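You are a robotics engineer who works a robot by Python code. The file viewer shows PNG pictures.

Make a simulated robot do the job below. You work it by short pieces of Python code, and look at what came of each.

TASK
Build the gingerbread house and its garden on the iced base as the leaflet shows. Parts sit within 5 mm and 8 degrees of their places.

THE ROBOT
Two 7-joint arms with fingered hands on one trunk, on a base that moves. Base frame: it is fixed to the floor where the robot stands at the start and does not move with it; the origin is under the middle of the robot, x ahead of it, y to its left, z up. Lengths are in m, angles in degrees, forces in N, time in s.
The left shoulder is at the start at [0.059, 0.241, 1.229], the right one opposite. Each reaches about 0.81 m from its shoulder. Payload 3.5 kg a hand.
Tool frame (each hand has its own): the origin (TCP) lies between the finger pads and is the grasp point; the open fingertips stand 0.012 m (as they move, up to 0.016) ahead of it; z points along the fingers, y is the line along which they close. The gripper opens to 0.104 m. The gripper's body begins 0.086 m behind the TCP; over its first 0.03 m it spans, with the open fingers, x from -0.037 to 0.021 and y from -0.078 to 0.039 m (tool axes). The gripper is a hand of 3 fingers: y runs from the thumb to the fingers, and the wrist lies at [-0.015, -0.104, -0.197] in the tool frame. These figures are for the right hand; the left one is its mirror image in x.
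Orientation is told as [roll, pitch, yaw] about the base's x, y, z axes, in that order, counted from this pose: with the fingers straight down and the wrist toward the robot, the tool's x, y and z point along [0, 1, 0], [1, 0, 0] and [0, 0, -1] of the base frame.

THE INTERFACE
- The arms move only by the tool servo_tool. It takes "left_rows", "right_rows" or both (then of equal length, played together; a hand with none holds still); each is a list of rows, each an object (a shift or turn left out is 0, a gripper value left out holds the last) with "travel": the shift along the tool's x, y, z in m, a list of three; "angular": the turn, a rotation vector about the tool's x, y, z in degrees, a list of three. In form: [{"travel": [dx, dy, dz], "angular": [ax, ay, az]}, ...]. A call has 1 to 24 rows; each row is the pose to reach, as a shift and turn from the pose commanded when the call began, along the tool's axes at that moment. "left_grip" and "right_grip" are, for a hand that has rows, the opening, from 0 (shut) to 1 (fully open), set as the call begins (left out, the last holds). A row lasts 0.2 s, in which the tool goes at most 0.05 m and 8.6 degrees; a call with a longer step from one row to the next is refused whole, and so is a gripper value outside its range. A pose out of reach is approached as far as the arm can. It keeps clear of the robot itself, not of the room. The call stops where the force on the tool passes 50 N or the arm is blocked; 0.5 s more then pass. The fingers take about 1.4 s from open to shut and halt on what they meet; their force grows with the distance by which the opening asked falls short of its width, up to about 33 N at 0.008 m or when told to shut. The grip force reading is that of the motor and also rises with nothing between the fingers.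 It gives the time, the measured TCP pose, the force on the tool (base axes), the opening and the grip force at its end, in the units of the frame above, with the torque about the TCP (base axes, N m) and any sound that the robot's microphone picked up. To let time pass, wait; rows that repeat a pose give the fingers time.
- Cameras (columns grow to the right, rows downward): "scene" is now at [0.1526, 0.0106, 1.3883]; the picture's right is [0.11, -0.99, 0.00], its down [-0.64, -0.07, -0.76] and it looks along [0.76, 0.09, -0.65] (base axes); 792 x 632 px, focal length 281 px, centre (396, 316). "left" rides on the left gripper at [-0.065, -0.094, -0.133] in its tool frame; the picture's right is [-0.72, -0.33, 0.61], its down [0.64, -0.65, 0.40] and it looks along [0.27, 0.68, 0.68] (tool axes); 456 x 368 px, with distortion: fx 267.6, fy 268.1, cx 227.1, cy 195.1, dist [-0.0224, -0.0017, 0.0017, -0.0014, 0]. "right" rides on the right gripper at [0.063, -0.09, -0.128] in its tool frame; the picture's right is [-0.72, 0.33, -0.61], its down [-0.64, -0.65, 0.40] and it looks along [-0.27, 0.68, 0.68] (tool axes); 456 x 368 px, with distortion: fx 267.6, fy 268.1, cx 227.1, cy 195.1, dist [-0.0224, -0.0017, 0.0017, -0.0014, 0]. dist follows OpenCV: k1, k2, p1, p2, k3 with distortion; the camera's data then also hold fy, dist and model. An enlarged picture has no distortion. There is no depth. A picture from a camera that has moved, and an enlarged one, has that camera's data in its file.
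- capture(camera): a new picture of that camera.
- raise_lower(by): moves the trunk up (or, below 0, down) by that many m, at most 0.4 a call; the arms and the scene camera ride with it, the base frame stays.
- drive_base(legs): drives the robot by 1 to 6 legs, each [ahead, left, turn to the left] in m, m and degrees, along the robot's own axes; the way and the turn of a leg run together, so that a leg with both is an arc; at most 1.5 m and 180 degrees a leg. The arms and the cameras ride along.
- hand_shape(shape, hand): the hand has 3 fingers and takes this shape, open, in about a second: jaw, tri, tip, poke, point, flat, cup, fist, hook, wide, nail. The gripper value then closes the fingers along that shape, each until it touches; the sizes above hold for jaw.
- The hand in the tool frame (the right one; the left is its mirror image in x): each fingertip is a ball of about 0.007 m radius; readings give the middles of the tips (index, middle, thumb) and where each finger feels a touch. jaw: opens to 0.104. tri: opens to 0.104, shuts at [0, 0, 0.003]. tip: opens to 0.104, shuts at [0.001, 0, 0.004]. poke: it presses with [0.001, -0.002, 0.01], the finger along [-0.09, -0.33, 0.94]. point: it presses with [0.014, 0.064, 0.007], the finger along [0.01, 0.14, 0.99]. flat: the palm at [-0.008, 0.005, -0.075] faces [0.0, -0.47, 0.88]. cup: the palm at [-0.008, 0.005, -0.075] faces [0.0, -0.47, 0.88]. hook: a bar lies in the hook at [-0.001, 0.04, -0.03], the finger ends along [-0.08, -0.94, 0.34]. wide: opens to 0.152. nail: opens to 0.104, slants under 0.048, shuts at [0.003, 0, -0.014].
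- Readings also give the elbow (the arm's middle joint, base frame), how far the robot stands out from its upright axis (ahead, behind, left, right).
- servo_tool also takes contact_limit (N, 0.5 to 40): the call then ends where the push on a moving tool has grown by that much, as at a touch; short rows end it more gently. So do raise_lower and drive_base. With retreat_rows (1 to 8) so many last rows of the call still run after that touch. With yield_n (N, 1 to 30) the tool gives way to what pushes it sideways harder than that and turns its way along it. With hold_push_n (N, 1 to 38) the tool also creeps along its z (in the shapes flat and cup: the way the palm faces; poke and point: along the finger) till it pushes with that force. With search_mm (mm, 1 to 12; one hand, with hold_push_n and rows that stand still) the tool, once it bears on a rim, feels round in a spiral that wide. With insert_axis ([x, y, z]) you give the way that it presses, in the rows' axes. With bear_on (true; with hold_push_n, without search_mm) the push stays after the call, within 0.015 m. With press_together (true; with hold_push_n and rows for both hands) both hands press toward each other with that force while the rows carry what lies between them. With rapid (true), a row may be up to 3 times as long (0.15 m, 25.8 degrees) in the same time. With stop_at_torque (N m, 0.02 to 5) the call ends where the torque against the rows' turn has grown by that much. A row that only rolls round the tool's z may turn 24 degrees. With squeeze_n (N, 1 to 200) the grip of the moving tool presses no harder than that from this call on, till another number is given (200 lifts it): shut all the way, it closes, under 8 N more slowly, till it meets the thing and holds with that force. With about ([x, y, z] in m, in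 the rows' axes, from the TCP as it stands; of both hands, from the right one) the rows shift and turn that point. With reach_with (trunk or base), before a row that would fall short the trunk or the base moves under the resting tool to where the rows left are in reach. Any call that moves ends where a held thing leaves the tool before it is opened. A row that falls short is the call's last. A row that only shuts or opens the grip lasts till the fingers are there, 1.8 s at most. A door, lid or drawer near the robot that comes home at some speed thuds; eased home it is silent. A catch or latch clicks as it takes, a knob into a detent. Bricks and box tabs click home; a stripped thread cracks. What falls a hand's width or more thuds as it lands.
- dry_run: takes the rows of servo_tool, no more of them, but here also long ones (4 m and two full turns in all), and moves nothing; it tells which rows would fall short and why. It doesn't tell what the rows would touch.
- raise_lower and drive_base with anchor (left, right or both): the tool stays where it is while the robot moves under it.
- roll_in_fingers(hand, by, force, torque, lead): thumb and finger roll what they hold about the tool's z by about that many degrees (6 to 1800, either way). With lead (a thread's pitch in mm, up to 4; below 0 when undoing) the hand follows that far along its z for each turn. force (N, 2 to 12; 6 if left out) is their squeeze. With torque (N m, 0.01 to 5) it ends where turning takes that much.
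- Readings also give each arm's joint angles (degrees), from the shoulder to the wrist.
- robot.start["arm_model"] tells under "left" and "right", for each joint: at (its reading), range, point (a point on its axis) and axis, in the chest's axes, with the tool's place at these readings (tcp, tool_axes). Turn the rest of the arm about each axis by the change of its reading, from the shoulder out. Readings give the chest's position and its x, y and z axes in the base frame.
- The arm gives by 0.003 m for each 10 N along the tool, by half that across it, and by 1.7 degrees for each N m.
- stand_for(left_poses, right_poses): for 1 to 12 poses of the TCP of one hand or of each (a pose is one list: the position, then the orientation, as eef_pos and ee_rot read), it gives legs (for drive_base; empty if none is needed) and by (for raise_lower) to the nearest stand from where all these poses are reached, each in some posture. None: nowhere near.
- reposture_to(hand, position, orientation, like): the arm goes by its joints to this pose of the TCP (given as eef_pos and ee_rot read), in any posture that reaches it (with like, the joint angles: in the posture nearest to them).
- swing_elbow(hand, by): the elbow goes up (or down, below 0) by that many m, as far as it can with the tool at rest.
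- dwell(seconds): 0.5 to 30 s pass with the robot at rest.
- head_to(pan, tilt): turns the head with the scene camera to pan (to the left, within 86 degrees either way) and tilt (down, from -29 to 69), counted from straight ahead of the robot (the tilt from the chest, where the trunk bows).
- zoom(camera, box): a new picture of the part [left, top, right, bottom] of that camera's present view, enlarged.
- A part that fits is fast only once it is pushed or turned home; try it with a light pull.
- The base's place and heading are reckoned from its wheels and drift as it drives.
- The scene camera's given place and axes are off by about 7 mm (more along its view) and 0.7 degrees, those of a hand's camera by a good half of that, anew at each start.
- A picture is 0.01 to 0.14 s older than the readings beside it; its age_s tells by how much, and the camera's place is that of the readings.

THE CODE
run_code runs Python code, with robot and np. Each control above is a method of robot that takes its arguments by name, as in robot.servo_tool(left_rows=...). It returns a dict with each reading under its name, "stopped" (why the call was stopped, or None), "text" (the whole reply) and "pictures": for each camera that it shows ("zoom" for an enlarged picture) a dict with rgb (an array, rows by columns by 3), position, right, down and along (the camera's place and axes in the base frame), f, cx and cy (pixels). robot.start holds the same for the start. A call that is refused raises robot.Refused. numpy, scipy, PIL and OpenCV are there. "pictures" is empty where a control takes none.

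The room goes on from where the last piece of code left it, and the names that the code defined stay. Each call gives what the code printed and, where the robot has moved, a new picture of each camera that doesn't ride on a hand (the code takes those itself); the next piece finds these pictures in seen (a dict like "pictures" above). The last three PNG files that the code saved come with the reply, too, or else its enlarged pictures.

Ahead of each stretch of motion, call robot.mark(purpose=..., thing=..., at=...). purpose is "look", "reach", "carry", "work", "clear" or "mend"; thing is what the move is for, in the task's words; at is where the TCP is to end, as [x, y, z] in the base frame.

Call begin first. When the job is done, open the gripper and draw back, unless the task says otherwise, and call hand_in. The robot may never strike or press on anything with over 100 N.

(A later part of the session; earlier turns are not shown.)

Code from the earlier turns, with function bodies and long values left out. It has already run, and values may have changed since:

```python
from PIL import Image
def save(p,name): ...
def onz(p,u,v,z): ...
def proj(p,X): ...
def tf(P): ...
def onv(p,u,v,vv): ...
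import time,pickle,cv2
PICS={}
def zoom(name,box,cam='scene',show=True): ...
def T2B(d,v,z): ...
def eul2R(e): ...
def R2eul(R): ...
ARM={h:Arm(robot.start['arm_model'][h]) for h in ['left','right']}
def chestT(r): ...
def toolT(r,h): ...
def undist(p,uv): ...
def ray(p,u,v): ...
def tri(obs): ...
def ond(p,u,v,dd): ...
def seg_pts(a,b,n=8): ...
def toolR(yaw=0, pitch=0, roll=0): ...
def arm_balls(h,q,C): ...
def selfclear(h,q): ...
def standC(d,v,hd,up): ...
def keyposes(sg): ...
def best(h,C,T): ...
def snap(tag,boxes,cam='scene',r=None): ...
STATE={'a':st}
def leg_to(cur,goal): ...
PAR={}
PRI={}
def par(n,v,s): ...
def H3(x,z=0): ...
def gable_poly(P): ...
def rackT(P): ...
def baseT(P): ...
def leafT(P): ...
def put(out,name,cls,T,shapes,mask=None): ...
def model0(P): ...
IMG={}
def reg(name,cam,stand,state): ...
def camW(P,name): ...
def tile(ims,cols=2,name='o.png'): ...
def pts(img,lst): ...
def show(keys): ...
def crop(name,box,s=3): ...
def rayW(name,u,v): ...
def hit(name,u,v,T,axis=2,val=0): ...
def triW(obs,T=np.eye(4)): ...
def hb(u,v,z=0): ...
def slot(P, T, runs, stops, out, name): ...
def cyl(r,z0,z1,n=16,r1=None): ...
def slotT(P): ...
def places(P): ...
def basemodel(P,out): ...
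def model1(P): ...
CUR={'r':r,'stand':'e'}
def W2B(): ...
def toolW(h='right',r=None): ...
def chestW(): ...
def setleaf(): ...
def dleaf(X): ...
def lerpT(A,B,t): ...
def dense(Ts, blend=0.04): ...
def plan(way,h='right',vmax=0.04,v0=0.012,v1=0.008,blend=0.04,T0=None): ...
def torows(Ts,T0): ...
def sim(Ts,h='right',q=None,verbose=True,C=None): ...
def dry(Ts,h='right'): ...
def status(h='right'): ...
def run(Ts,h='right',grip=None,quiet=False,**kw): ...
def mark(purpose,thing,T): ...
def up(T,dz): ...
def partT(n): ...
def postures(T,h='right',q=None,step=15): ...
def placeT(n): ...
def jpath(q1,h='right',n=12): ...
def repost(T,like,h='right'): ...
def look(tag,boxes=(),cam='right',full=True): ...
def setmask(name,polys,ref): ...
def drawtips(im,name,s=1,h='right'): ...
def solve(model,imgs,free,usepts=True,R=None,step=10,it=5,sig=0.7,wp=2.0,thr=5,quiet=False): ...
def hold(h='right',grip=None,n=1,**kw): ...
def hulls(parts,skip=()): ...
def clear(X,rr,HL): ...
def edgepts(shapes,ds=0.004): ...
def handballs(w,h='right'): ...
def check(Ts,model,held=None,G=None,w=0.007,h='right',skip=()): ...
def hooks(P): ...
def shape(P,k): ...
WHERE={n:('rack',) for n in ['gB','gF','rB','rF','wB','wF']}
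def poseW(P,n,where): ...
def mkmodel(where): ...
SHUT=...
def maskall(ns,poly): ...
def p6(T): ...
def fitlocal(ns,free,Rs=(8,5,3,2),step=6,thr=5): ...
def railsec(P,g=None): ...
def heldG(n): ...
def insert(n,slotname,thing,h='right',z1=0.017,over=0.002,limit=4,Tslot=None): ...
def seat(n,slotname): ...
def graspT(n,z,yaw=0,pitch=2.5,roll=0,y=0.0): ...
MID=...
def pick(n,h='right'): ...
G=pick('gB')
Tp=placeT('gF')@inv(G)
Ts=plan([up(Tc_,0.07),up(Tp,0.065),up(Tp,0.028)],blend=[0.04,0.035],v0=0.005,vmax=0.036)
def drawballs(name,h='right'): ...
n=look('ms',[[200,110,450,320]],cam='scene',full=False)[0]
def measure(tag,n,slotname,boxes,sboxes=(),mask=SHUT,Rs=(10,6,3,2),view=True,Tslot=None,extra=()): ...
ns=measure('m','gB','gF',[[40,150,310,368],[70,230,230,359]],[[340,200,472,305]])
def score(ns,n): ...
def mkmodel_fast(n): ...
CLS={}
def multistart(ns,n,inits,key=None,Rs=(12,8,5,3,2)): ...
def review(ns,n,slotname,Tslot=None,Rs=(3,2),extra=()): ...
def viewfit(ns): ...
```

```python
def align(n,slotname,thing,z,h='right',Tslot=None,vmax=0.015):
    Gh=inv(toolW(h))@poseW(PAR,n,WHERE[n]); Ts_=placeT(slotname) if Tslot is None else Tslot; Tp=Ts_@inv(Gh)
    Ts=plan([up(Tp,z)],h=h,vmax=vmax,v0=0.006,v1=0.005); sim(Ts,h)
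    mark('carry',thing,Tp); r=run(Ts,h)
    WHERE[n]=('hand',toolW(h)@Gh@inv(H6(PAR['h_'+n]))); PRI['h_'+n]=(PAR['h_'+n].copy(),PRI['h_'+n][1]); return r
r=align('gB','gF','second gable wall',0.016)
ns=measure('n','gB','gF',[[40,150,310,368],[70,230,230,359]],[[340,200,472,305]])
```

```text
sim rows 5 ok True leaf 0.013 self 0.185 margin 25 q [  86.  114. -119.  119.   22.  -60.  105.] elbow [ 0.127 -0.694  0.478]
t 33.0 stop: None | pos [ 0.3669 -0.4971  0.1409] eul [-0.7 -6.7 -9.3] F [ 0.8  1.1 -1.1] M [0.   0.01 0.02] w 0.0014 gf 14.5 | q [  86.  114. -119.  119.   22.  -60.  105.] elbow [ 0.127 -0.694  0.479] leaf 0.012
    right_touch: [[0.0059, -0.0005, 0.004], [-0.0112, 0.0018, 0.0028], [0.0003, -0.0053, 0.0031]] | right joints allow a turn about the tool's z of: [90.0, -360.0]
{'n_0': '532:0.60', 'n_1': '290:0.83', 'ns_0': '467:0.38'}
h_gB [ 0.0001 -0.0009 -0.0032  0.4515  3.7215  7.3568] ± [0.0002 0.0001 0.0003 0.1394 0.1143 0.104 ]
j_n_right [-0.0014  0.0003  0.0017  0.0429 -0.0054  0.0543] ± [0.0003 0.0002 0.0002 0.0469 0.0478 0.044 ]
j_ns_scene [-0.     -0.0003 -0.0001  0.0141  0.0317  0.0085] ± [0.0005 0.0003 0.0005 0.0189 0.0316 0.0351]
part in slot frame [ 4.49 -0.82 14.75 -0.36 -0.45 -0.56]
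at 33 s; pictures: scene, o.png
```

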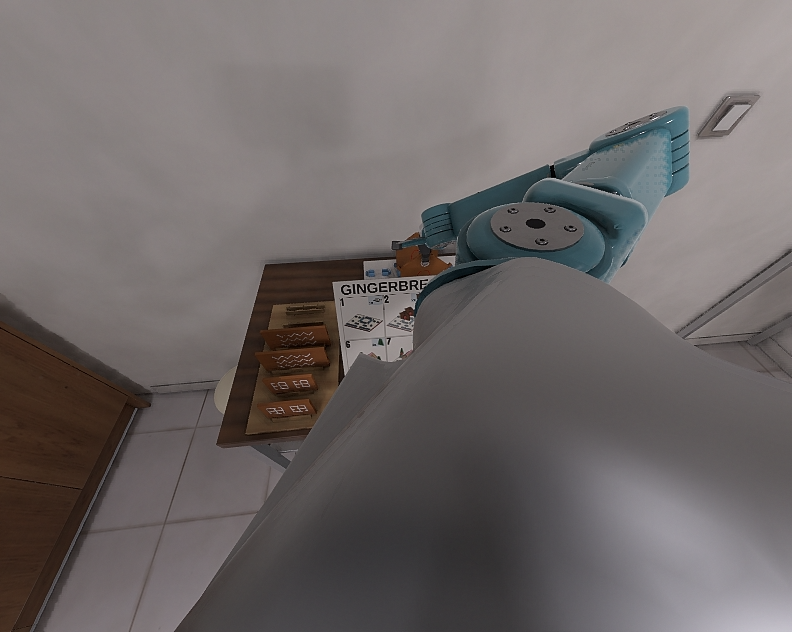

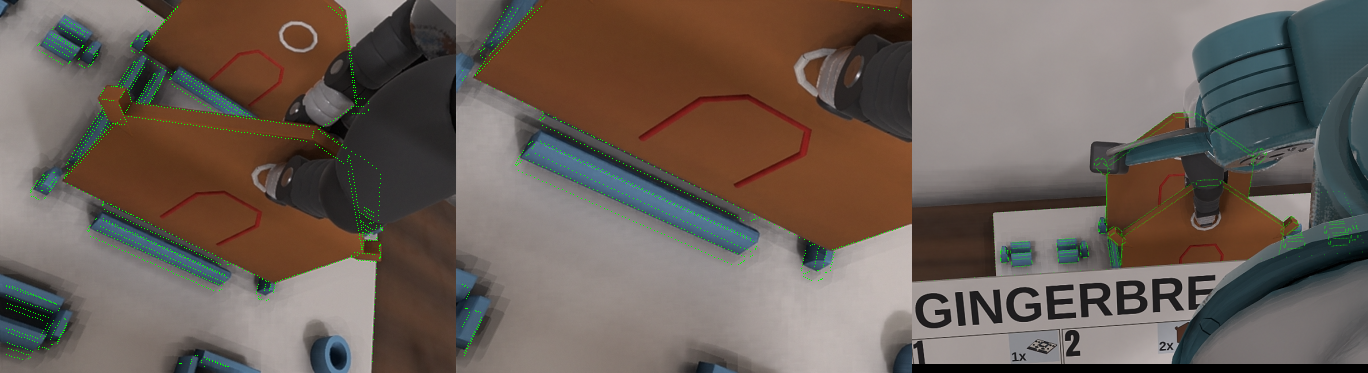

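```python
def scoreall(ns,model,excl=None):
    M=mesh(model(PAR)); s=0
    for k in ns:
        Tc=camW(PAR,k); ei,tt,y,nr=search(PICS[k],Tc,M,R=2,step=6,thr=8)
        X=M[0][M[1][ei,0]]*(1-tt[:,None])+M[0][M[1][ei,1]]*tt[:,None]; e=((project(PICS[k],Tc,X)-y)*nr).sum(1); s+=np.exp(-0.5*(e/0.6)**2).sum()
    return s
def staticmodel():
    m=mkmodel(WHERE); held=[n for n in WHERE if WHERE[n][0]=='hand']; parts=[((q[0],'occ')+q[2:] if q[0] in held else q) for q in m(PAR)]
    return lambda P: parts
def fitcam(ns,n0=5,amp=0.0015):
    sm=staticmodel(); rng=np.random.default_rng(0)
    for j in sorted({'j_'+IMG[n]['state']+'_'+IMG[n]['cam'] for n in ns}):
        sub=[n for n in ns if 'j_'+IMG[n]['state']+'_'+IMG[n]['cam']==j]; res=[]
        for x in [(0,0),(amp,0),(-amp,0),(0,amp),(0,-amp)][:n0 if 'scene' not in j else 1]:
            PAR[j]=np.r_[x,0,0,0,0.]
            for R in (3,2): solve(sm,sub,[j],R=R,step=8,it=3,quiet=True,usepts=False)
            res.append((scoreall(sub,sm),PAR[j].copy()))
        res.sort(key=lambda x:-x[0]); PAR[j]=res[0][1]; print(j,[int(s) for s,x in res],PAR[j].round(4))
for k in PRI:
    if k.startswith('j_'): PRI[k][1][:3]=0.0009
def reg(name,cam,stand,state):
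    IMG[name]=dict(cam=cam,stand=stand,state=state)
    j='j_'+state+'_'+cam
    if j not in PAR: par(j,[0]*6,[.0009]*3+[.12]*3)
fitcam(ns)
h0=PRI['h_gB'][0]
multistart(ns,'gB',[h0,h0+[0,0,0,0,0,-3],h0+[0.003,0,0,0,-2,0]],Rs=(6,3,2))
review(ns,'gB','gF')
pts_,rr,P=arm_balls('right',np.array(CUR['r']['right_joint angles']),chestW()); print((dleaf(pts_)-rr).round(3)); print(pts_[-6:].round(3))
```

```text
j_n_right [286, 274, 266, 191, 185] [-0.001  -0.0005  0.0011 -0.0173 -0.0069  0.062 ]
j_ns_scene [240] [ 0.0003 -0.0003 -0.0003  0.0082  0.0099  0.0342]
204 [-0.0001 -0.0005 -0.0021  0.5464  2.6812  7.8365]
204 [ 0.0001 -0.0005 -0.0022  0.6475  2.6218  7.5157]
160 [-0.001  -0.0005 -0.0011  0.5901  3.1424  6.1776]
{'n_0': '445:0.56', 'n_1': '288:0.54', 'ns_0': '468:0.38'}
h_gB [ 0.0001 -0.0006 -0.0026  0.8358  2.9525  7.5653] ± [0.0002 0.0002 0.0004 0.1603 0.1789 0.1132]
j_n_right [-0.0013 -0.0003  0.0015 -0.0177  0.0054  0.0577] ± [0.0003 0.0003 0.0002 0.0502 0.0502 0.0443]
j_ns_scene [ 0.0003 -0.0003  0.      0.0101  0.0129  0.0284] ± [0.0006 0.0003 0.0006 0.0198 0.0394 0.0349]
part in slot frame [ 4.55 -0.44 15.38 -0.03 -1.24 -0.34]
[0.254 0.226 0.201 0.179 0.163 0.152 0.152 0.134 0.108 0.083 0.063 0.048 0.041 0.071 0.012 0.068 0.116 0.071]
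[[ 0.24  -0.489  0.324]
 [ 0.261 -0.484  0.344]
 [ 0.218 -0.494  0.304]
 [ 0.279 -0.496  0.281]
 [ 0.325 -0.494  0.241]
 [ 0.268 -0.415  0.268]]
at 33 s; pictures: o.png
```

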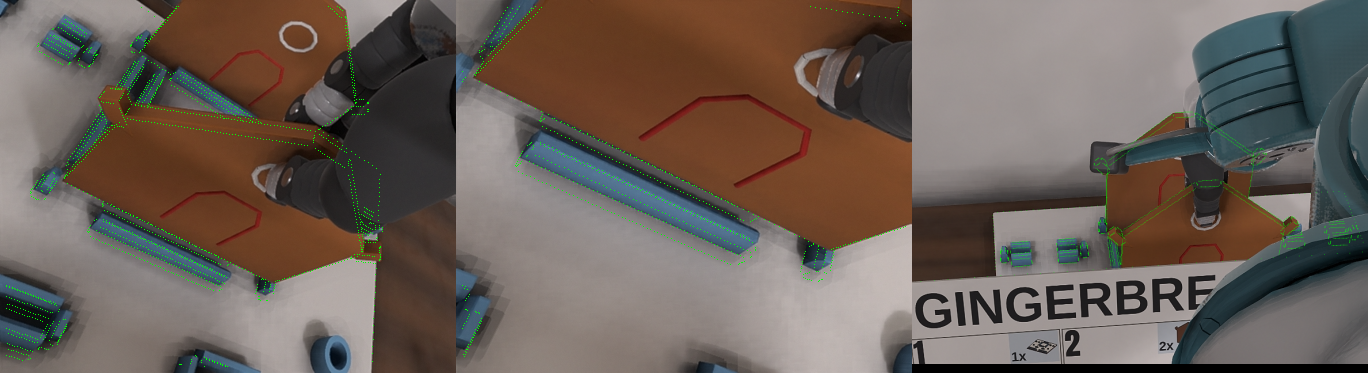

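```python
def fitcam(ns,amp=0.003,grid=(-1,0,1)):
    sm=staticmodel()
    for j in sorted({'j_'+IMG[n]['state']+'_'+IMG[n]['cam'] for n in ns}):
        sub=[n for n in ns if 'j_'+IMG[n]['state']+'_'+IMG[n]['cam']==j]; res=[]
        if 'scene' not in j: PRI[j][1][:]=[.002]*3+[.3]*3
        for x in ([(a*amp,b*amp) for a in grid for b in grid] if 'scene' not in j else [(0,0)]):
            PAR[j]=np.r_[x,0,0,0,0.]
            for R in (4,2): solve(sm,sub[:1],[j],R=R,step=8,it=3,quiet=True,usepts=False)
            res.append((scoreall(sub,sm),PAR[j].copy()))
        res.sort(key=lambda x:-x[0]); PAR[j]=res[0][1]
        for R in (3,2): solve(sm,sub,[j],R=R,step=8,it=3,quiet=True,usepts=False)
        print(j,[int(s) for s,x in res],PAR[j].round(4))
t0=time.time(); fitcam(ns); print(time.time()-t0)
multistart(ns,'gB',[h0,h0+[0,0,0,0,0,-3],h0+[0.003,0,0,0,-2,0]],Rs=(6,3,2))
review(ns,'gB','gF')
for tag in ['f','g','h','i','k','l','m','n']:
    s=STATE[tag]; T=chestT(s)@ARM['right'].fk(s['right_joint angles'])[0]; print(tag,p6(inv(toolT(s,'right'))@T),[PICS[k]['age_s'] for k in IMG if IMG[k]['state']==tag])
```

```text
j_n_right [429, 383, 331, 269, 261, 200, 161, 157, 123] [-0.001   0.0011 -0.0011 -0.2144 -0.1076  0.1102]
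j_ns_scene [241] [ 0.0003 -0.0003 -0.0003  0.0078  0.0102  0.0311]
3.265744924545288
321 [-0.0038 -0.0009 -0.0007  0.5257  4.0925  7.3611]
321 [-0.0038 -0.0009 -0.0007  0.5264  4.0843  7.3544]
321 [-0.0038 -0.0009 -0.0007  0.524   4.0879  7.3583]
{'n_0': '664:0.39', 'n_1': '355:0.71', 'ns_0': '470:0.33'}
h_gB [-0.0039 -0.0009 -0.0006  0.5663  4.0253  7.4392] ± [0.0001 0.0001 0.0003 0.1301 0.1292 0.1064]
j_n_right [-0.0012  0.0012 -0.0011 -0.1916 -0.0814  0.1134] ± [0.0004 0.0004 0.0002 0.0791 0.0895 0.0567]
j_ns_scene [ 0.0003 -0.0003 -0.0001  0.0083  0.011   0.0417] ± [0.0006 0.0003 0.0006 0.0198 0.0391 0.0342]
part in slot frame [ 0.34 -0.23 17.07 -0.22 -0.16 -0.48]
f [ 0.08  0.08  0.97  0.05 -0.04  0.07] [0.054, 0.054, 0.054]
g [ 1.03 -0.66 -0.53  0.14 -0.09  0.16] [0.053, 0.053, 0.053]
h [ 1.44 -0.61 -0.33  0.15 -0.03  0.2 ] [0.046, 0.046, 0.046]
i [ 1.07 -1.3  -0.84  0.2  -0.01  0.07] [0.03, 0.03, 0.03, 0.03]
k [-0.84 -0.6   0.36 -0.02 -0.01 -0.08] [0.047, 0.047]
l [ 0.86  0.17 -0.34  0.02  0.06 -0.16] [0.034]
m [-0.01 -0.42  1.36 -0.04 -0.06  0.09] [0.047, 0.047]
n [ 0.32 -0.02  0.42 -0.11  0.11  0.11] [0.041, 0.041]
at 33 s; pictures: o.png
```

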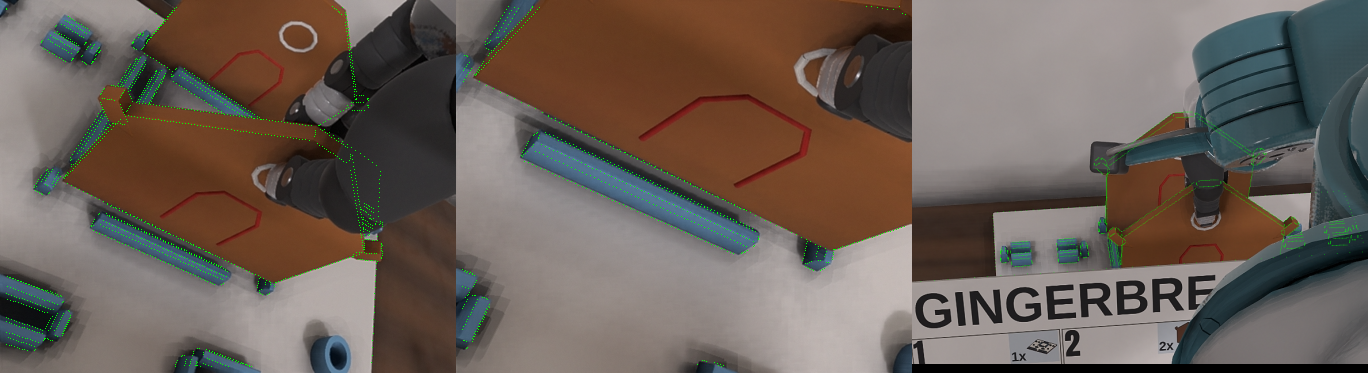

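```python
def arm_balls(h,q,C):
    T,P,A=ARM[h].fk(q); P=ap(C,P); a6=C[:3,:3]@A[5]; T=C@T; m=1 if h=='right' else -1
    pts=np.vstack([seg_pts(P[1],P[3],6),seg_pts(P[3],P[5],7),[P[5]+a6*0.025,P[5]-a6*0.025],ap(T,[[-0.015*m,-0.07,-0.15],[-0.005*m,-0.03,-0.105],[0.066*m,-0.098,-0.143]])])
    r=np.r_[[0.057]*5,0.062,[0.062,0.05,0.045,0.043,0.042,0.04,0.038],[0.036]*2,0.04,0.04,0.028]
    return pts,r,P
r=insert('gB','gF','second gable wall',z1=0.012)
def after(tag,n,slotname,boxes,sboxes=(),mask=SHUT,inits=None,Tslot=None,h='right',Rs=(8,5,3,2)):
    ns=look(tag,boxes,cam=h,full=False); maskall(ns,mask); ns+=look(tag+'s',sboxes,cam='scene',full=False) if sboxes else []
    fitcam(ns); h0=PAR['h_'+n].copy()
    multistart(ns,n,[h0+x for x in (inits if inits is not None else [np.zeros(6)])],Rs=Rs); review(ns,n,slotname,Tslot); return ns
ns=after('o','gB','gF',[[40,150,310,368],[70,230,230,359]],[[340,200,472,305]])
```

```text
sim rows 4 ok True leaf 0.019 self 0.186 margin 24 q [  86.  111. -123.  117.   19.  -58.  109.] elbow [ 0.135 -0.687  0.475]
t 34.4 stop: stopped in row 4 (right hand): the force on the tool changed by as much as was asked; the commanded pose now lies on the row's line, as far along as the tool got | pos [ 0.3675 -0.4957  0.1305] eul [-0.6 -6.8 -9. ] F [-0.   0.4 -0.6] M [ 0.01 -0.01  0.05] w 0.0006 gf 14.7 | q [  88.  113. -123.  118.   20.  -59.  106.] elbow [ 0.13  -0.691  0.474] leaf 0.021
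    right_touch: [[0.0055, 0.001, 0.0042], [-0.0109, 0.0013, 0.0034], [-0.0002, -0.0053, 0.0034]] | right joints allow a turn about the tool's z of: [100.0, -360.0] | stopped in row 4 (right hand): the force on the tool changed by as much as was asked; the commanded pose now lies on the row's line, as far along as the tool got
by arm: part in slot frame [ 1.12  1.3   6.67 -0.14 -0.27 -0.17]
j_o_right [483, 477, 348, 305, 291, 279, 197, 174, 166] [-0.0004  0.0016 -0.0006 -0.0978 -0.068   0.209 ]
j_os_scene [243] [ 0.0002 -0.0003 -0.0002  0.0094  0.0182  0.0519]
324 [-0.0042 -0.0034 -0.0006 -0.5255  3.6646  6.7055]
{'o_0': '707:0.38', 'o_1': '401:0.56', 'os_0': '460:0.30'}
h_gB [-0.0043 -0.0034 -0.0004 -0.4778  3.6638  6.7317] ± [0.0001 0.0001 0.0003 0.1335 0.1266 0.104 ]
j_o_right [-0.0004  0.0015 -0.0006 -0.1175 -0.0778  0.2222] ± [0.0004 0.0004 0.0002 0.0763 0.0835 0.0553]
j_os_scene [ 0.0001 -0.0003 -0.0001  0.0112  0.0216  0.048 ] ± [0.0007 0.0003 0.0006 0.0206 0.0473 0.0393]
part in slot frame [ 0.45 -1.05  6.81 -1.18 -0.57 -0.91]
at 34 s; pictures: scene, o.png
```

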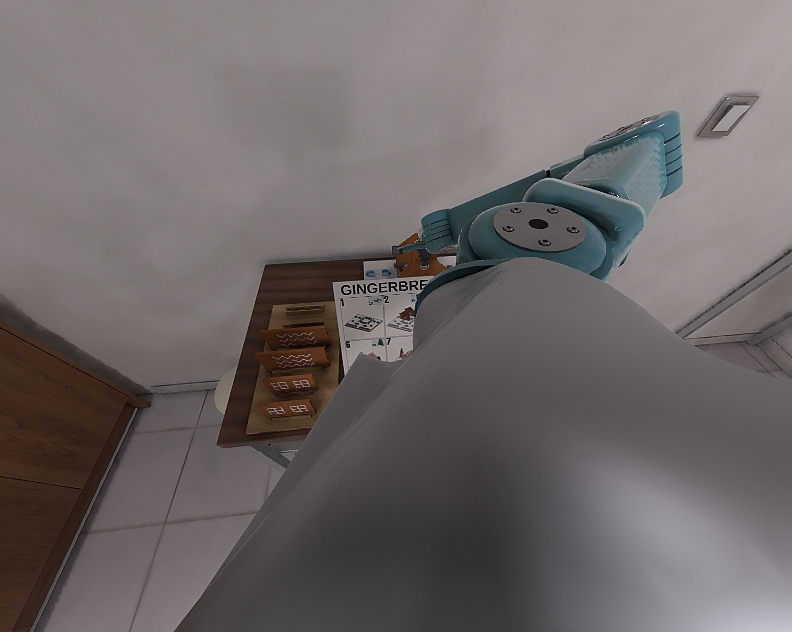

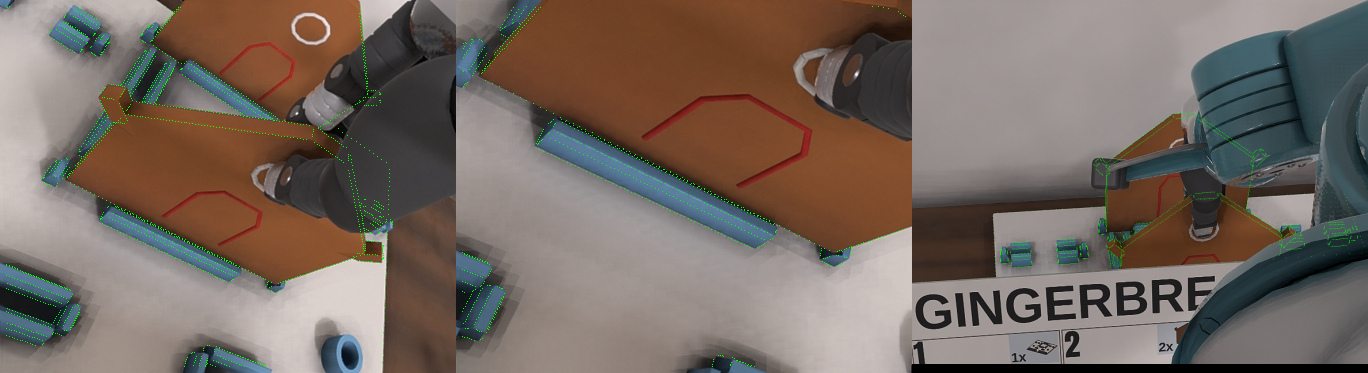

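```python
PRI['h_gB']=(PAR['h_gB'].copy(),PRI['h_gB'][1])
r=insert('gB','gF','second gable wall',z1=0.006,limit=6)
ns=after('p','gB','gF',[[40,150,310,368],[70,230,230,359]],[[340,200,472,305]])
```

```text
sim rows 4 ok True leaf 0.021 self 0.185 margin 23 q [  88.  113. -124.  117.   19.  -56.  107.] elbow [ 0.13  -0.691  0.473]
t 35.5 stop: None | pos [ 0.3678 -0.498   0.1235] eul [ 0.5 -6.1 -8.5] F [-0.9 -1.1  3.6] M [-0.01  0.02  0.02] w 0.0006 gf 15.1 | q [  88.  113. -124.  117.   19.  -56.  107.] elbow [ 0.129 -0.692  0.474] leaf 0.021
    right_touch: [[0.0062, 0.0002, 0.0043], [-0.0111, 0.0022, 0.0024], [0.0002, -0.0052, 0.0029]] | right joints allow a turn about the tool's z of: [100.0, -360.0]
by arm: part in slot frame [-0.26 -1.12 -0.25 -0.   -0.01 -0.29]
j_p_right [512, 410, 321, 263, 240, 206, 182, 164, 158] [-0.0016  0.002  -0.0003 -0.2043 -0.0857  0.1477]
j_ps_scene [281] [ 0.0002 -0.0005 -0.0001 -0.001   0.0115  0.0426]
256 [-0.0035 -0.0031 -0.0002 -0.6773  3.6989  6.3082]
{'p_0': '699:0.38', 'p_1': '380:0.68', 'ps_0': '489:0.29'}
h_gB [-0.0035 -0.0031 -0.0001 -0.6245  3.633   6.3494] ± [0.0002 0.0001 0.0003 0.1371 0.1468 0.1086]
j_p_right [-0.0016  0.0021 -0.0003 -0.1871 -0.0832  0.1597] ± [0.0004 0.0004 0.0002 0.0774 0.0818 0.0549]
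j_ps_scene [ 0.0001 -0.0004  0.0002  0.004   0.0194  0.053 ] ± [0.0007 0.0003 0.0006 0.0204 0.0467 0.0387]
part in slot frame [ 0.54 -0.93  0.11 -0.14 -0.03 -0.67]
at 35 s; pictures: scene, o.png
```

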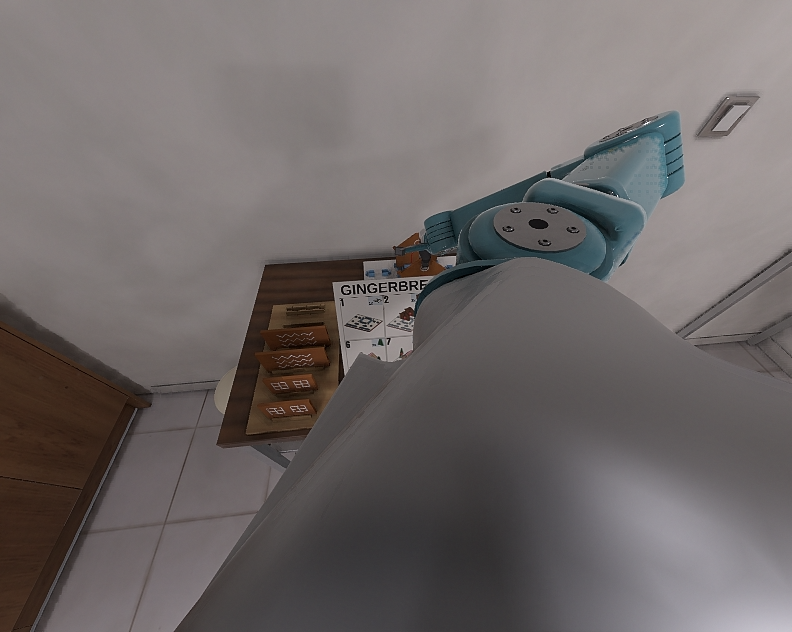

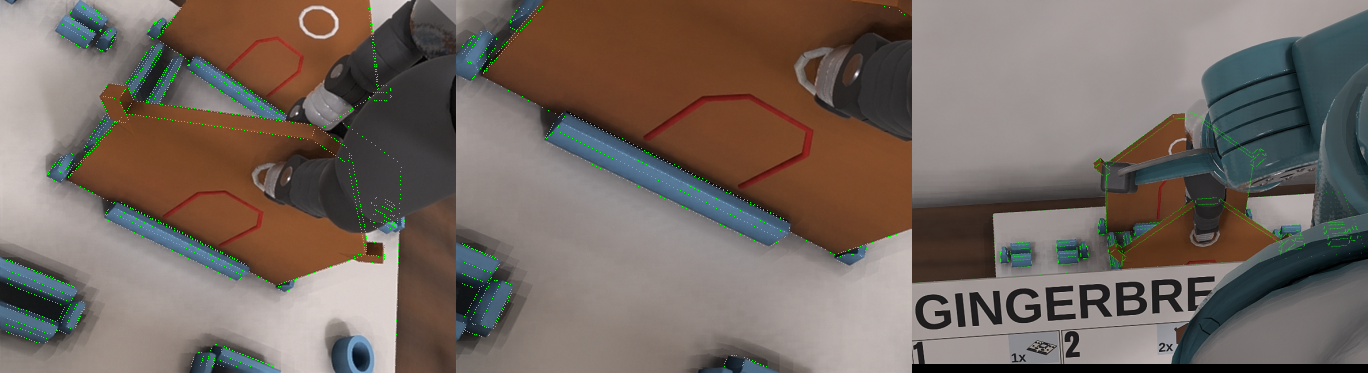

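```python
seat('gB','gF')
def check(Ts,model,held=None,G=None,w=0.007,h='right',skip=(),lim=0.02):
    HL=hulls(model(PAR),skip); hp,hr=handballs(w,h); s=[]
    for i,T in enumerate(Ts):
        X=ap(T,hp); c=clear(X,hr,HL); l=(dleaf(X)-hr).min()
        if l<c[0]: c=(l,'leaf')
        t=' h%.0f%s'%(c[0]*1000,c[1]) if c[0]<lim else ''
        if held is not None:
            X=ap(T@G,edgepts(held)); c=clear(X,0,HL); l=dleaf(X).min()
            if l<c[0]: c=(l,'leaf')
            if c[0]<lim: t+=' p%.0f%s'%(c[0]*1000,c[1])
        if t: s.append('%d'%i+t)
    print('near:',' | '.join(s))
def at(T,p): T=T.copy(); T[:3,3]=p; return T
T0=toolW(); Tg=graspT('wB',0.056,pitch=0)
Ts=plan([up(T0,0.06),at(Tg,[0.31,-0.2,0.195]),up(Tg,0.085),Tg],blend=[0.03,0.09,0.04],v0=0.008,v1=0.004,vmax=0.04); q=sim(Ts); check(Ts,mkmodel(WHERE),w=0.032)
G=inv(Tg)@partT('wB')
for sl,yaw in [('wL',0),('wR',180)]:
    Tp=placeT(sl)@H(Rz(yaw))@inv(G); print(sl,R2eul(Tp[:3,:3]),Tp[:3,3])
    Tm=at(lerpT(Tg,Tp,0.6),[0.31,-0.2,0.21])
    T2=plan([up(Tg,0.11),Tm,up(Tp,0.13),up(Tp,0.1)],T0=Tg,blend=[0.03,0.09,0.02]); q2=sim(T2,q=q); check(T2,mkmodel(WHERE),shape(PAR,'w'),G,skip=['wB'])
    T3=plan([Tp],T0=T2[-1]); q3=sim(T3,q=q2); check(T3,mkmodel(WHERE),w=0.03)
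Image.fromarray(np.hstack([crop('a_l1',[380,110,456,300],4),crop('b_l1',[380,183,456,373],4)])).save('o.png')
```

```text
sim rows 19 ok True leaf 0.026 self 0.110 margin 8 q [  73.   33. -111.  113.   41. -101.  150.] elbow [ 0.188 -0.323  0.381]
near: 0 h9gB | 1 h16gB | 16 h14wB | 17 h11wB | 18 h11wB
wL [ -0.0014   0.2363 -91.2074] [ 0.4256 -0.4474  0.0741]
sim rows 20 ok True leaf 0.048 self 0.112 margin 3 q [  81.   78.  -97.   72.   72. -101.  145.] elbow [ 0.229 -0.535  0.459]
near: 0 p17rack | 18 p20gF | 19 p10gF
sim rows 5 ok True leaf 0.097 self 0.175 margin 16 q [  69.   68. -101.   59.   77.  -86.  146.] elbow [ 0.231 -0.496  0.42 ]
near: 
wR [ -0.0014   0.2363 -91.2074] [ 0.4231 -0.5575  0.0741]
sim rows 22 ok True leaf 0.048 self 0.113 margin 3 q [  81.   93. -101.   78.   70.  -95.  138.] elbow [ 0.2   -0.608  0.474]
near: 0 p17rack | 17 p13gB | 18 p9gB | 21 p10gB
sim rows 5 ok True leaf 0.115 self 0.190 margin 23 q [  70.   82. -111.   66.   78.  -76.  142.] elbow [ 0.219 -0.562  0.445]
near:
at 35 s; pictures: o.png
```

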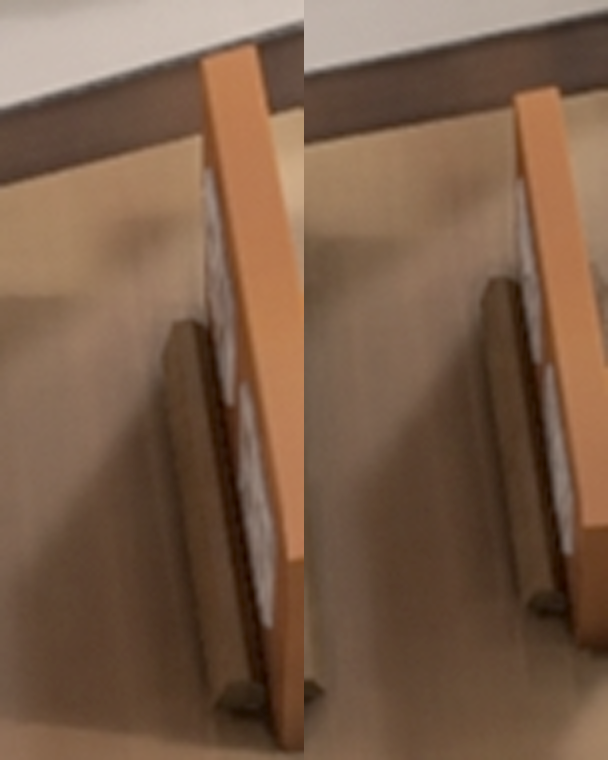

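```python
mark('clear','second gable wall',up(T0,0.06))
r=run([T0,T0],grip=0.3,quiet=True)
T0=toolW()
Ts=plan([up(T0,0.06),at(Tg,[0.31,-0.2,0.185]),up(Tg,0.08),Tg],blend=[0.03,0.09,0.04],v0=0.008,v1=0.004,vmax=0.04); sim(Ts)
mark('reach','side wall',Tg)
r=run(Ts)
ns=look('q',[[60,150,300,343]],full=False); ns+=look('qs',[[340,200,472,305]],cam='scene',full=False); maskall(ns,MID)
fitcam(ns); fitlocal(ns,['q_gF','q_gB'],Rs=(4,2)); print('err',p6(inv(Tg)@toolW())); viewfit(ns)
```

```text
sim rows 19 ok True leaf 0.027 self 0.110 margin 8 q [  73.   33. -111.  113.   41. -101.  150.] elbow [ 0.188 -0.323  0.381]
t 41.8 stop: None | pos [ 0.0887 -0.1537  0.0695] eul [ 0.1  0.  -0.8] F [ 0.1  0.7 -0.9] M [-0.01  0.02  0.  ] w 0.0319 gf 0.0 | q [  72.   33. -112.  114.   41. -101.  151.] elbow [ 0.188 -0.324  0.379] leaf 0.037
    right joints allow a turn about the tool's z of: [40.0, -110.0]
j_q_right [167, 96, 84, 78, 74, 52, 36, 33, 30] [-0.0016 -0.0007 -0.001  -0.0276 -0.0893  0.1277]
j_qs_scene [147] [ 0.     -0.0004 -0.0001  0.0037  0.0209  0.0342]
{'q_0': '230:0.27', 'qs_0': '218:0.31'}
q_gF [ 0.  0.  0. -0.  0.  0.] ± [0.002 0.002 0.002 1.    3.    2.   ]
q_gB [ 0.0001  0.0001  0.0001  0.069   0.536  -0.2465] ± [0.0019 0.0011 0.0018 0.8048 2.1471 1.7709]
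j_q_right [-0.0016 -0.0007 -0.001  -0.0261 -0.1007  0.1084] ± [0.0003 0.0003 0.0003 0.0853 0.0884 0.091 ]
j_qs_scene [ 0.0001 -0.0004 -0.0002  0.0035  0.0175  0.0367] ± [0.0008 0.0004 0.0008 0.0253 0.0516 0.0538]
err [-1.92 -2.79  0.53  0.    0.1  -0.44]
at 42 s; pictures: scene, o.png
```

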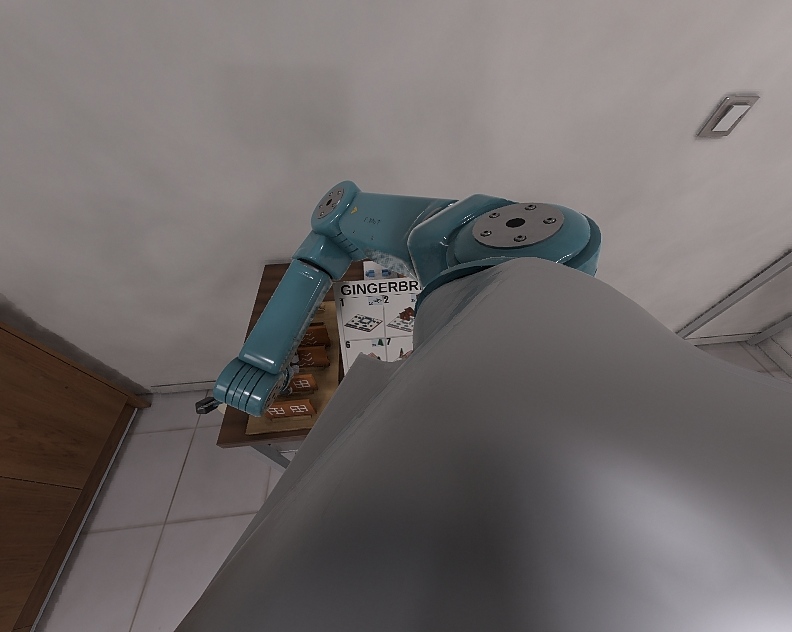

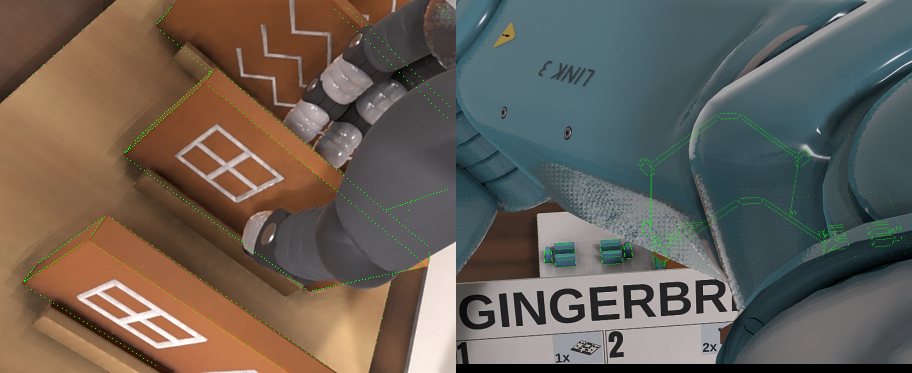

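```python
def toolV(name):
    i=IMG[name]; Tct=inv(toolT(STATE[i['state']],i['cam']))@camT(PICS[name])@H6(PAR['cam_'+i['cam']]); return camW(PAR,name)@inv(Tct)
def closeon(Tg,name,h='right',sq=15,grip=0.0):
    Tv=toolV(name); D=inv(Tv)@Tg; print('to go',p6(D))
    D=H(None,D[:3,3]) if np.linalg.norm(D[:3,3])>0.001 else np.eye(4)
    T=toolW(h)@D; r=run([T]*4,h,grip=grip,squeeze_n=sq); 
    if r[h+'_grasp_force']<sq*0.7: r=hold(h,grip=grip)
    print(r[h+'_fingertips']); return Tv@D
Tv=closeon(Tg,'q_0')
def pick(n,h='right',Tv=None):
    G=inv(toolW(h) if Tv is None else Tv)@poseW(PAR,n,WHERE[n]); par('h_'+n,[0]*6,[.005,.004,.003,3,5,8]); WHERE[n]=('hand',toolW(h)@G); return G
G=pick('wB',Tv=Tv); Tc_=toolW()
Tp=placeT('wR')@H(Rz(180))@inv(G)
Tm=at(lerpT(Tc_,Tp,0.55),[0.30,-0.2,0.18]); Tm2=at(Tp,[0.424,-0.40,0.225])
Ts=plan([up(Tc_,0.105),Tm,Tm2,up(Tp,0.15),up(Tp,0.10)],blend=[0.03,0.09,0.06,0.025],v0=0.005,vmax=0.038); sim(Ts); check(Ts,mkmodel(WHERE),shape(PAR,'w'),G,skip=['wB'])
Image.new('RGB',(8,8)).save('n.png')
```

```text
to go [-0.21  3.72 -0.82 -0.05 -0.23  0.39]
t 43.1 stop: None | pos [ 0.0929 -0.1541  0.0697] eul [ 0.2  0.1 -0.9] F [-0.5 -0.2  0.7] M [ 0.    0.   -0.02] w 0.0027 gf 0.0 | q [  73.   34. -112.  114.   40. -101.  150.] elbow [ 0.19  -0.326  0.38 ] leaf 0.038
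    right_touch: [[0.0057, 0.0021, 0.0033], -, [0.0, -0.0048, 0.0042]] | right joints allow a turn about the tool's z of: [40.0, -110.0]
t 43.8 stop: None | pos [ 0.0928 -0.1543  0.0695] eul [ 0.2  0.2 -0.9] F [-0.1  0.  -0.1] M [ 0.02  0.03 -0.08] w 0.0019 gf 14.6 | q [  73.   34. -112.  114.   40. -101.  150.] elbow [ 0.19  -0.326  0.38 ] leaf 0.038
    right_touch: [[0.0083, 0.0015, 0.004], [-0.0109, 0.0023, 0.0034], [0.0007, -0.0046, 0.0036]] | right joints allow a turn about the tool's z of: [40.0, -110.0]
[[0.008, 0.006, 0.0042], [-0.0107, 0.007, 0.0017], [0.0002, -0.0103, 0.0032]]
[[0.008, 0.006, 0.0042], [-0.0107, 0.007, 0.0017], [0.0002, -0.0103, 0.0032]]
sim rows 24 ok True leaf 0.044 self 0.113 margin 4 q [  82.   93. -102.   79.   69.  -95.  138.] elbow [ 0.199 -0.609  0.474]
near: 0 p10rack | 23 p10gB
at 44 s; pictures: scene, n.png
```

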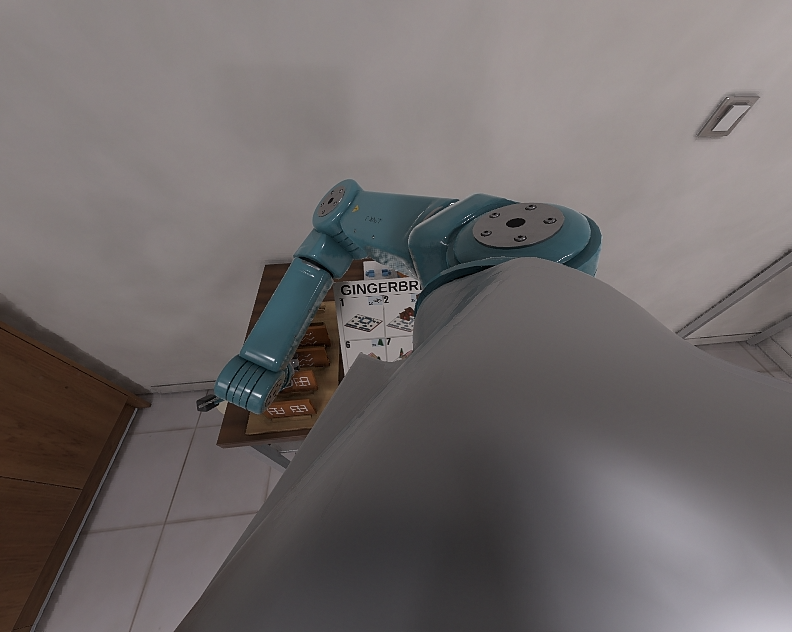

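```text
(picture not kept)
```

```python
Ts=plan([up(Tc_,0.105),Tm,Tm2,up(Tp,0.15),up(Tp,0.106)],blend=[0.03,0.09,0.06,0.025],v0=0.005,vmax=0.040); print(len(Ts))
mark('carry','side wall',Tp)
r=run(Ts); WHERE['wB']=('hand',toolW()@G)
TwR=placeT('wR')@H(Rz(180))
def spins(hz,ys=(-8,0,8),ps=(-4,4)): return [np.array([-hz*np.radians(p),0,0,0,p,y]) for y in ys for p in ps]
ns=after('r','wB','wR',[[0,120,310,368],[70,180,280,350]],[[340,200,472,305]],inits=spins(0.056),Tslot=TwR,Rs=(14,8,5,3,2))
```

```text
23
t 48.8 stop: None | pos [ 0.4245 -0.5567  0.1843] eul [  0.4   0.1 -91.1] F [-0.2 -0.8 -0.3] M [0.01 0.01 0.  ] w 0.0 gf 15.1 | q [ 77.  93. -95.  79.  69. -96. 138.] elbow [ 0.198 -0.61   0.475] leaf 0.142
    right_touch: [[0.0055, -0.0002, 0.0039], [-0.0116, 0.0022, 0.0048], [-0.0002, -0.0059, 0.0029]] | right joints allow a turn about the tool's z of: [60.0, -100.0]
j_r_right [816, 605, 558, 550, 532, 441, 395, 332, 278] [-0.0052 -0.0003 -0.0011 -0.0896  0.3463  0.0857]
j_rs_scene [331] [-0.0004 -0.0004 -0.0005  0.0009  0.0455  0.0928]
268 [-0.0025  0.0019 -0.0003 -1.0014  4.5306  8.3365]
268 [-0.0025  0.0019 -0.0003 -1.0009  4.5288  8.3375]
134 [-0.0043  0.0016 -0.001  -0.938   3.8746  3.1145]
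{'r_0': '766:0.46', 'r_1': '795:0.38', 'rs_0': '699:0.47'}
h_wB [-0.0023  0.0025  0.0002 -0.478   4.3825  8.118 ] ± [0.0002 0.0002 0.0003 0.157  0.1269 0.127 ]
j_r_right [-0.0045 -0.0015 -0.0007 -0.3063  0.1935  0.0366] ± [0.0002 0.0003 0.0002 0.0555 0.0406 0.0473]
j_rs_scene [-0.0008 -0.0005 -0.      0.0017  0.0703  0.0858] ± [0.0007 0.0003 0.0005 0.0205 0.0446 0.0379]
part in slot frame [ -2.99   4.08 110.38  -0.31   4.18   7.84]
at 49 s; pictures: scene, o.png
```

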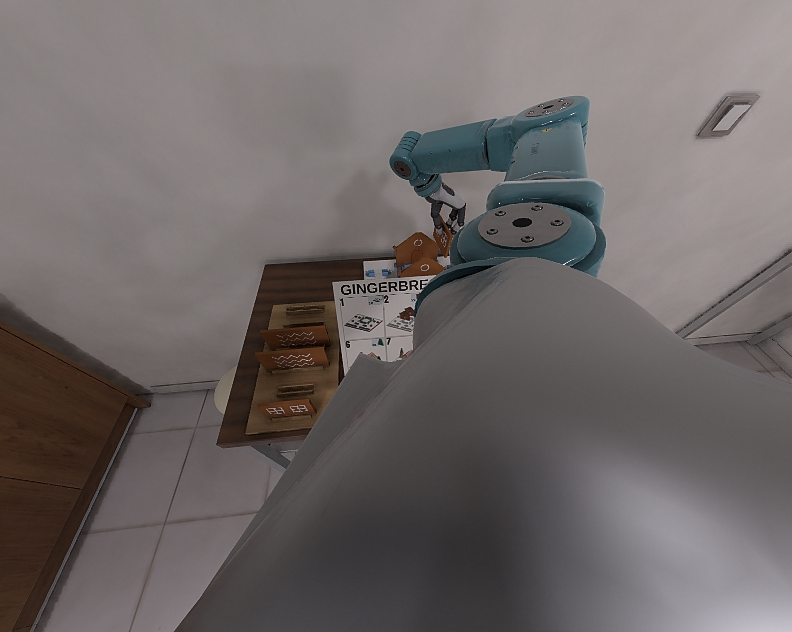

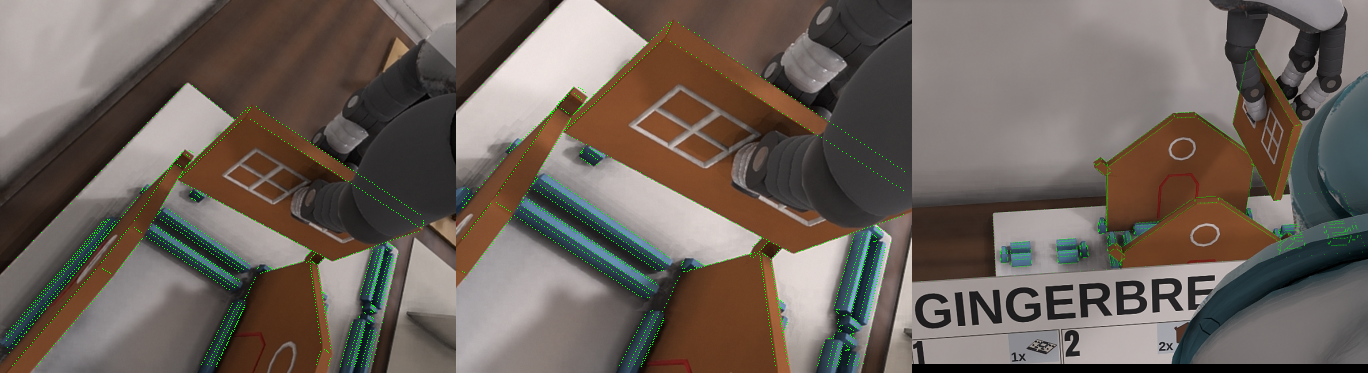

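```python
for n in ['gF','gB']: par('q_'+n,[0]*6,[.0005,.001,.0002,.1,.5,.6])
fitlocal(ns,['h_wB','q_gF','q_gB'],Rs=(3,2))
r=align('wB','wR','side wall',0.092,Tslot=TwR)
ns=after('s','wB','wR',[[0,120,310,368],[70,180,280,350]],[[340,200,472,305]],Tslot=TwR)
fitlocal(ns,['h_wB','q_gF','q_gB'],Rs=(2,))
def gaps(n):
    w,hh=PAR['wall']; T=poseW(PAR,n,WHERE[n]); out=[]
    for g,s in (('gF',-1),('gB',1)):   # gF stands at the back, gB at the front
        Tg_=poseW(PAR,g,WHERE[g]); X=ap(inv(Tg_)@T,[[x,y,z] for z in (0,hh) for y in (-w,w) for x in (-0.0035,0.0035)])
        d=s*X[:,0]-PAR['th'][0]/2; out.append((round(d[:4].min()*1000,2),round(d[4:].min()*1000,2)))
    print('gap to back gable (foot, top), front gable',out)
gaps('wB')
```

```text
{'r_0': '764:0.35', 'r_1': '809:0.30', 'rs_0': '709:0.25'}
h_wB [-0.0024  0.0023  0.0005 -0.283   4.3543  8.1393] ± [0.0002 0.0002 0.0003 0.164  0.1315 0.1289]
q_gF [-0.0007  0.0008  0.0001 -0.0005  0.2327  0.1633] ± [0.0002 0.0002 0.0001 0.0829 0.1113 0.1013]
q_gB [-0.0002 -0.0006  0.0001  0.0343  0.1857 -0.4707] ± [0.0003 0.0002 0.0001 0.0872 0.1762 0.1753]
j_r_right [-0.0034 -0.0012 -0.001  -0.2426  0.0673  0.0829] ± [0.0004 0.0004 0.0003 0.07   0.0586 0.0656]
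j_rs_scene [-0.0001 -0.0004  0.      0.0035  0.0167  0.0858] ± [0.0007 0.0003 0.0006 0.0207 0.0466 0.0431]
sim rows 4 ok True leaf 0.134 self 0.194 margin 16 q [ 75.  88. -97.  73.  72. -99. 144.] elbow [ 0.211 -0.585  0.465]
t 49.9 stop: None | pos [ 0.4191 -0.5557  0.1646] eul [  0.7  -4.  -98.6] F [-0.1  0.   0.2] M [0.01 0.01 0.01] w 0.0004 gf 15.0 | q [ 74.  88. -97.  74.  72. -98. 145.] elbow [ 0.211 -0.585  0.465] leaf 0.134
    right_touch: [[0.0054, 0.0008, 0.0041], [-0.0119, 0.0029, 0.0033], [0.0004, -0.005, 0.003]] | right joints allow a turn about the tool's z of: [50.0, -120.0]
j_s_right [880, 797, 577, 455, 420, 414, 410, 281, 250] [-0.003  -0.0003 -0.0016 -0.1436  0.0254  0.1002]
j_ss_scene [416] [-0.     -0.0003 -0.0001  0.0092  0.0167  0.0713]
356 [-0.004   0.0031  0.0006 -0.2934  4.769   7.4597]
{'s_0': '741:0.39', 's_1': '786:0.26', 'ss_0': '687:0.26'}
h_wB [-0.004   0.0031  0.0006 -0.2674  4.7608  7.4607] ± [0.0001 0.0001 0.0003 0.1546 0.1159 0.1229]
j_s_right [-0.0029 -0.0003 -0.0017 -0.1506  0.0151  0.108 ] ± [0.0002 0.0002 0.0002 0.0397 0.031  0.043 ]
j_ss_scene [-0.0002 -0.0003  0.      0.0099  0.027   0.0696] ± [0.0006 0.0003 0.0005 0.0202 0.0425 0.0389]
part in slot frame [-1.3  -0.22 90.85 -0.02  0.45 -0.31]
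{'s_0': '738:0.37', 's_1': '792:0.26', 'ss_0': '686:0.27'}
h_wB [-0.004   0.0032  0.0006 -0.2709  4.764   7.4571] ± [0.0002 0.0002 0.0003 0.1644 0.1227 0.1245]
q_gF [-0.0006  0.0008  0.0001  0.0399  0.2133  0.0933] ± [0.0002 0.0002 0.0001 0.0791 0.1123 0.1023]
q_gB [-0.0001 -0.0005  0.0001  0.0354  0.0843 -0.3889] ± [0.0003 0.0002 0.0001 0.0894 0.1946 0.1961]
j_s_right [-0.003  -0.0004 -0.0017 -0.1656  0.0243  0.1   ] ± [0.0004 0.0003 0.0002 0.0631 0.0615 0.0596]
j_ss_scene [-0.0002 -0.0003 -0.      0.0094  0.0263  0.0706] ± [0.0007 0.0003 0.0006 0.0206 0.0467 0.0464]
gap to back gable (foot, top), front gable [(np.float64(1.05), np.float64(1.29)), (np.float64(1.18), np.float64(1.1))]
at 50 s; pictures: scene, o.png
```

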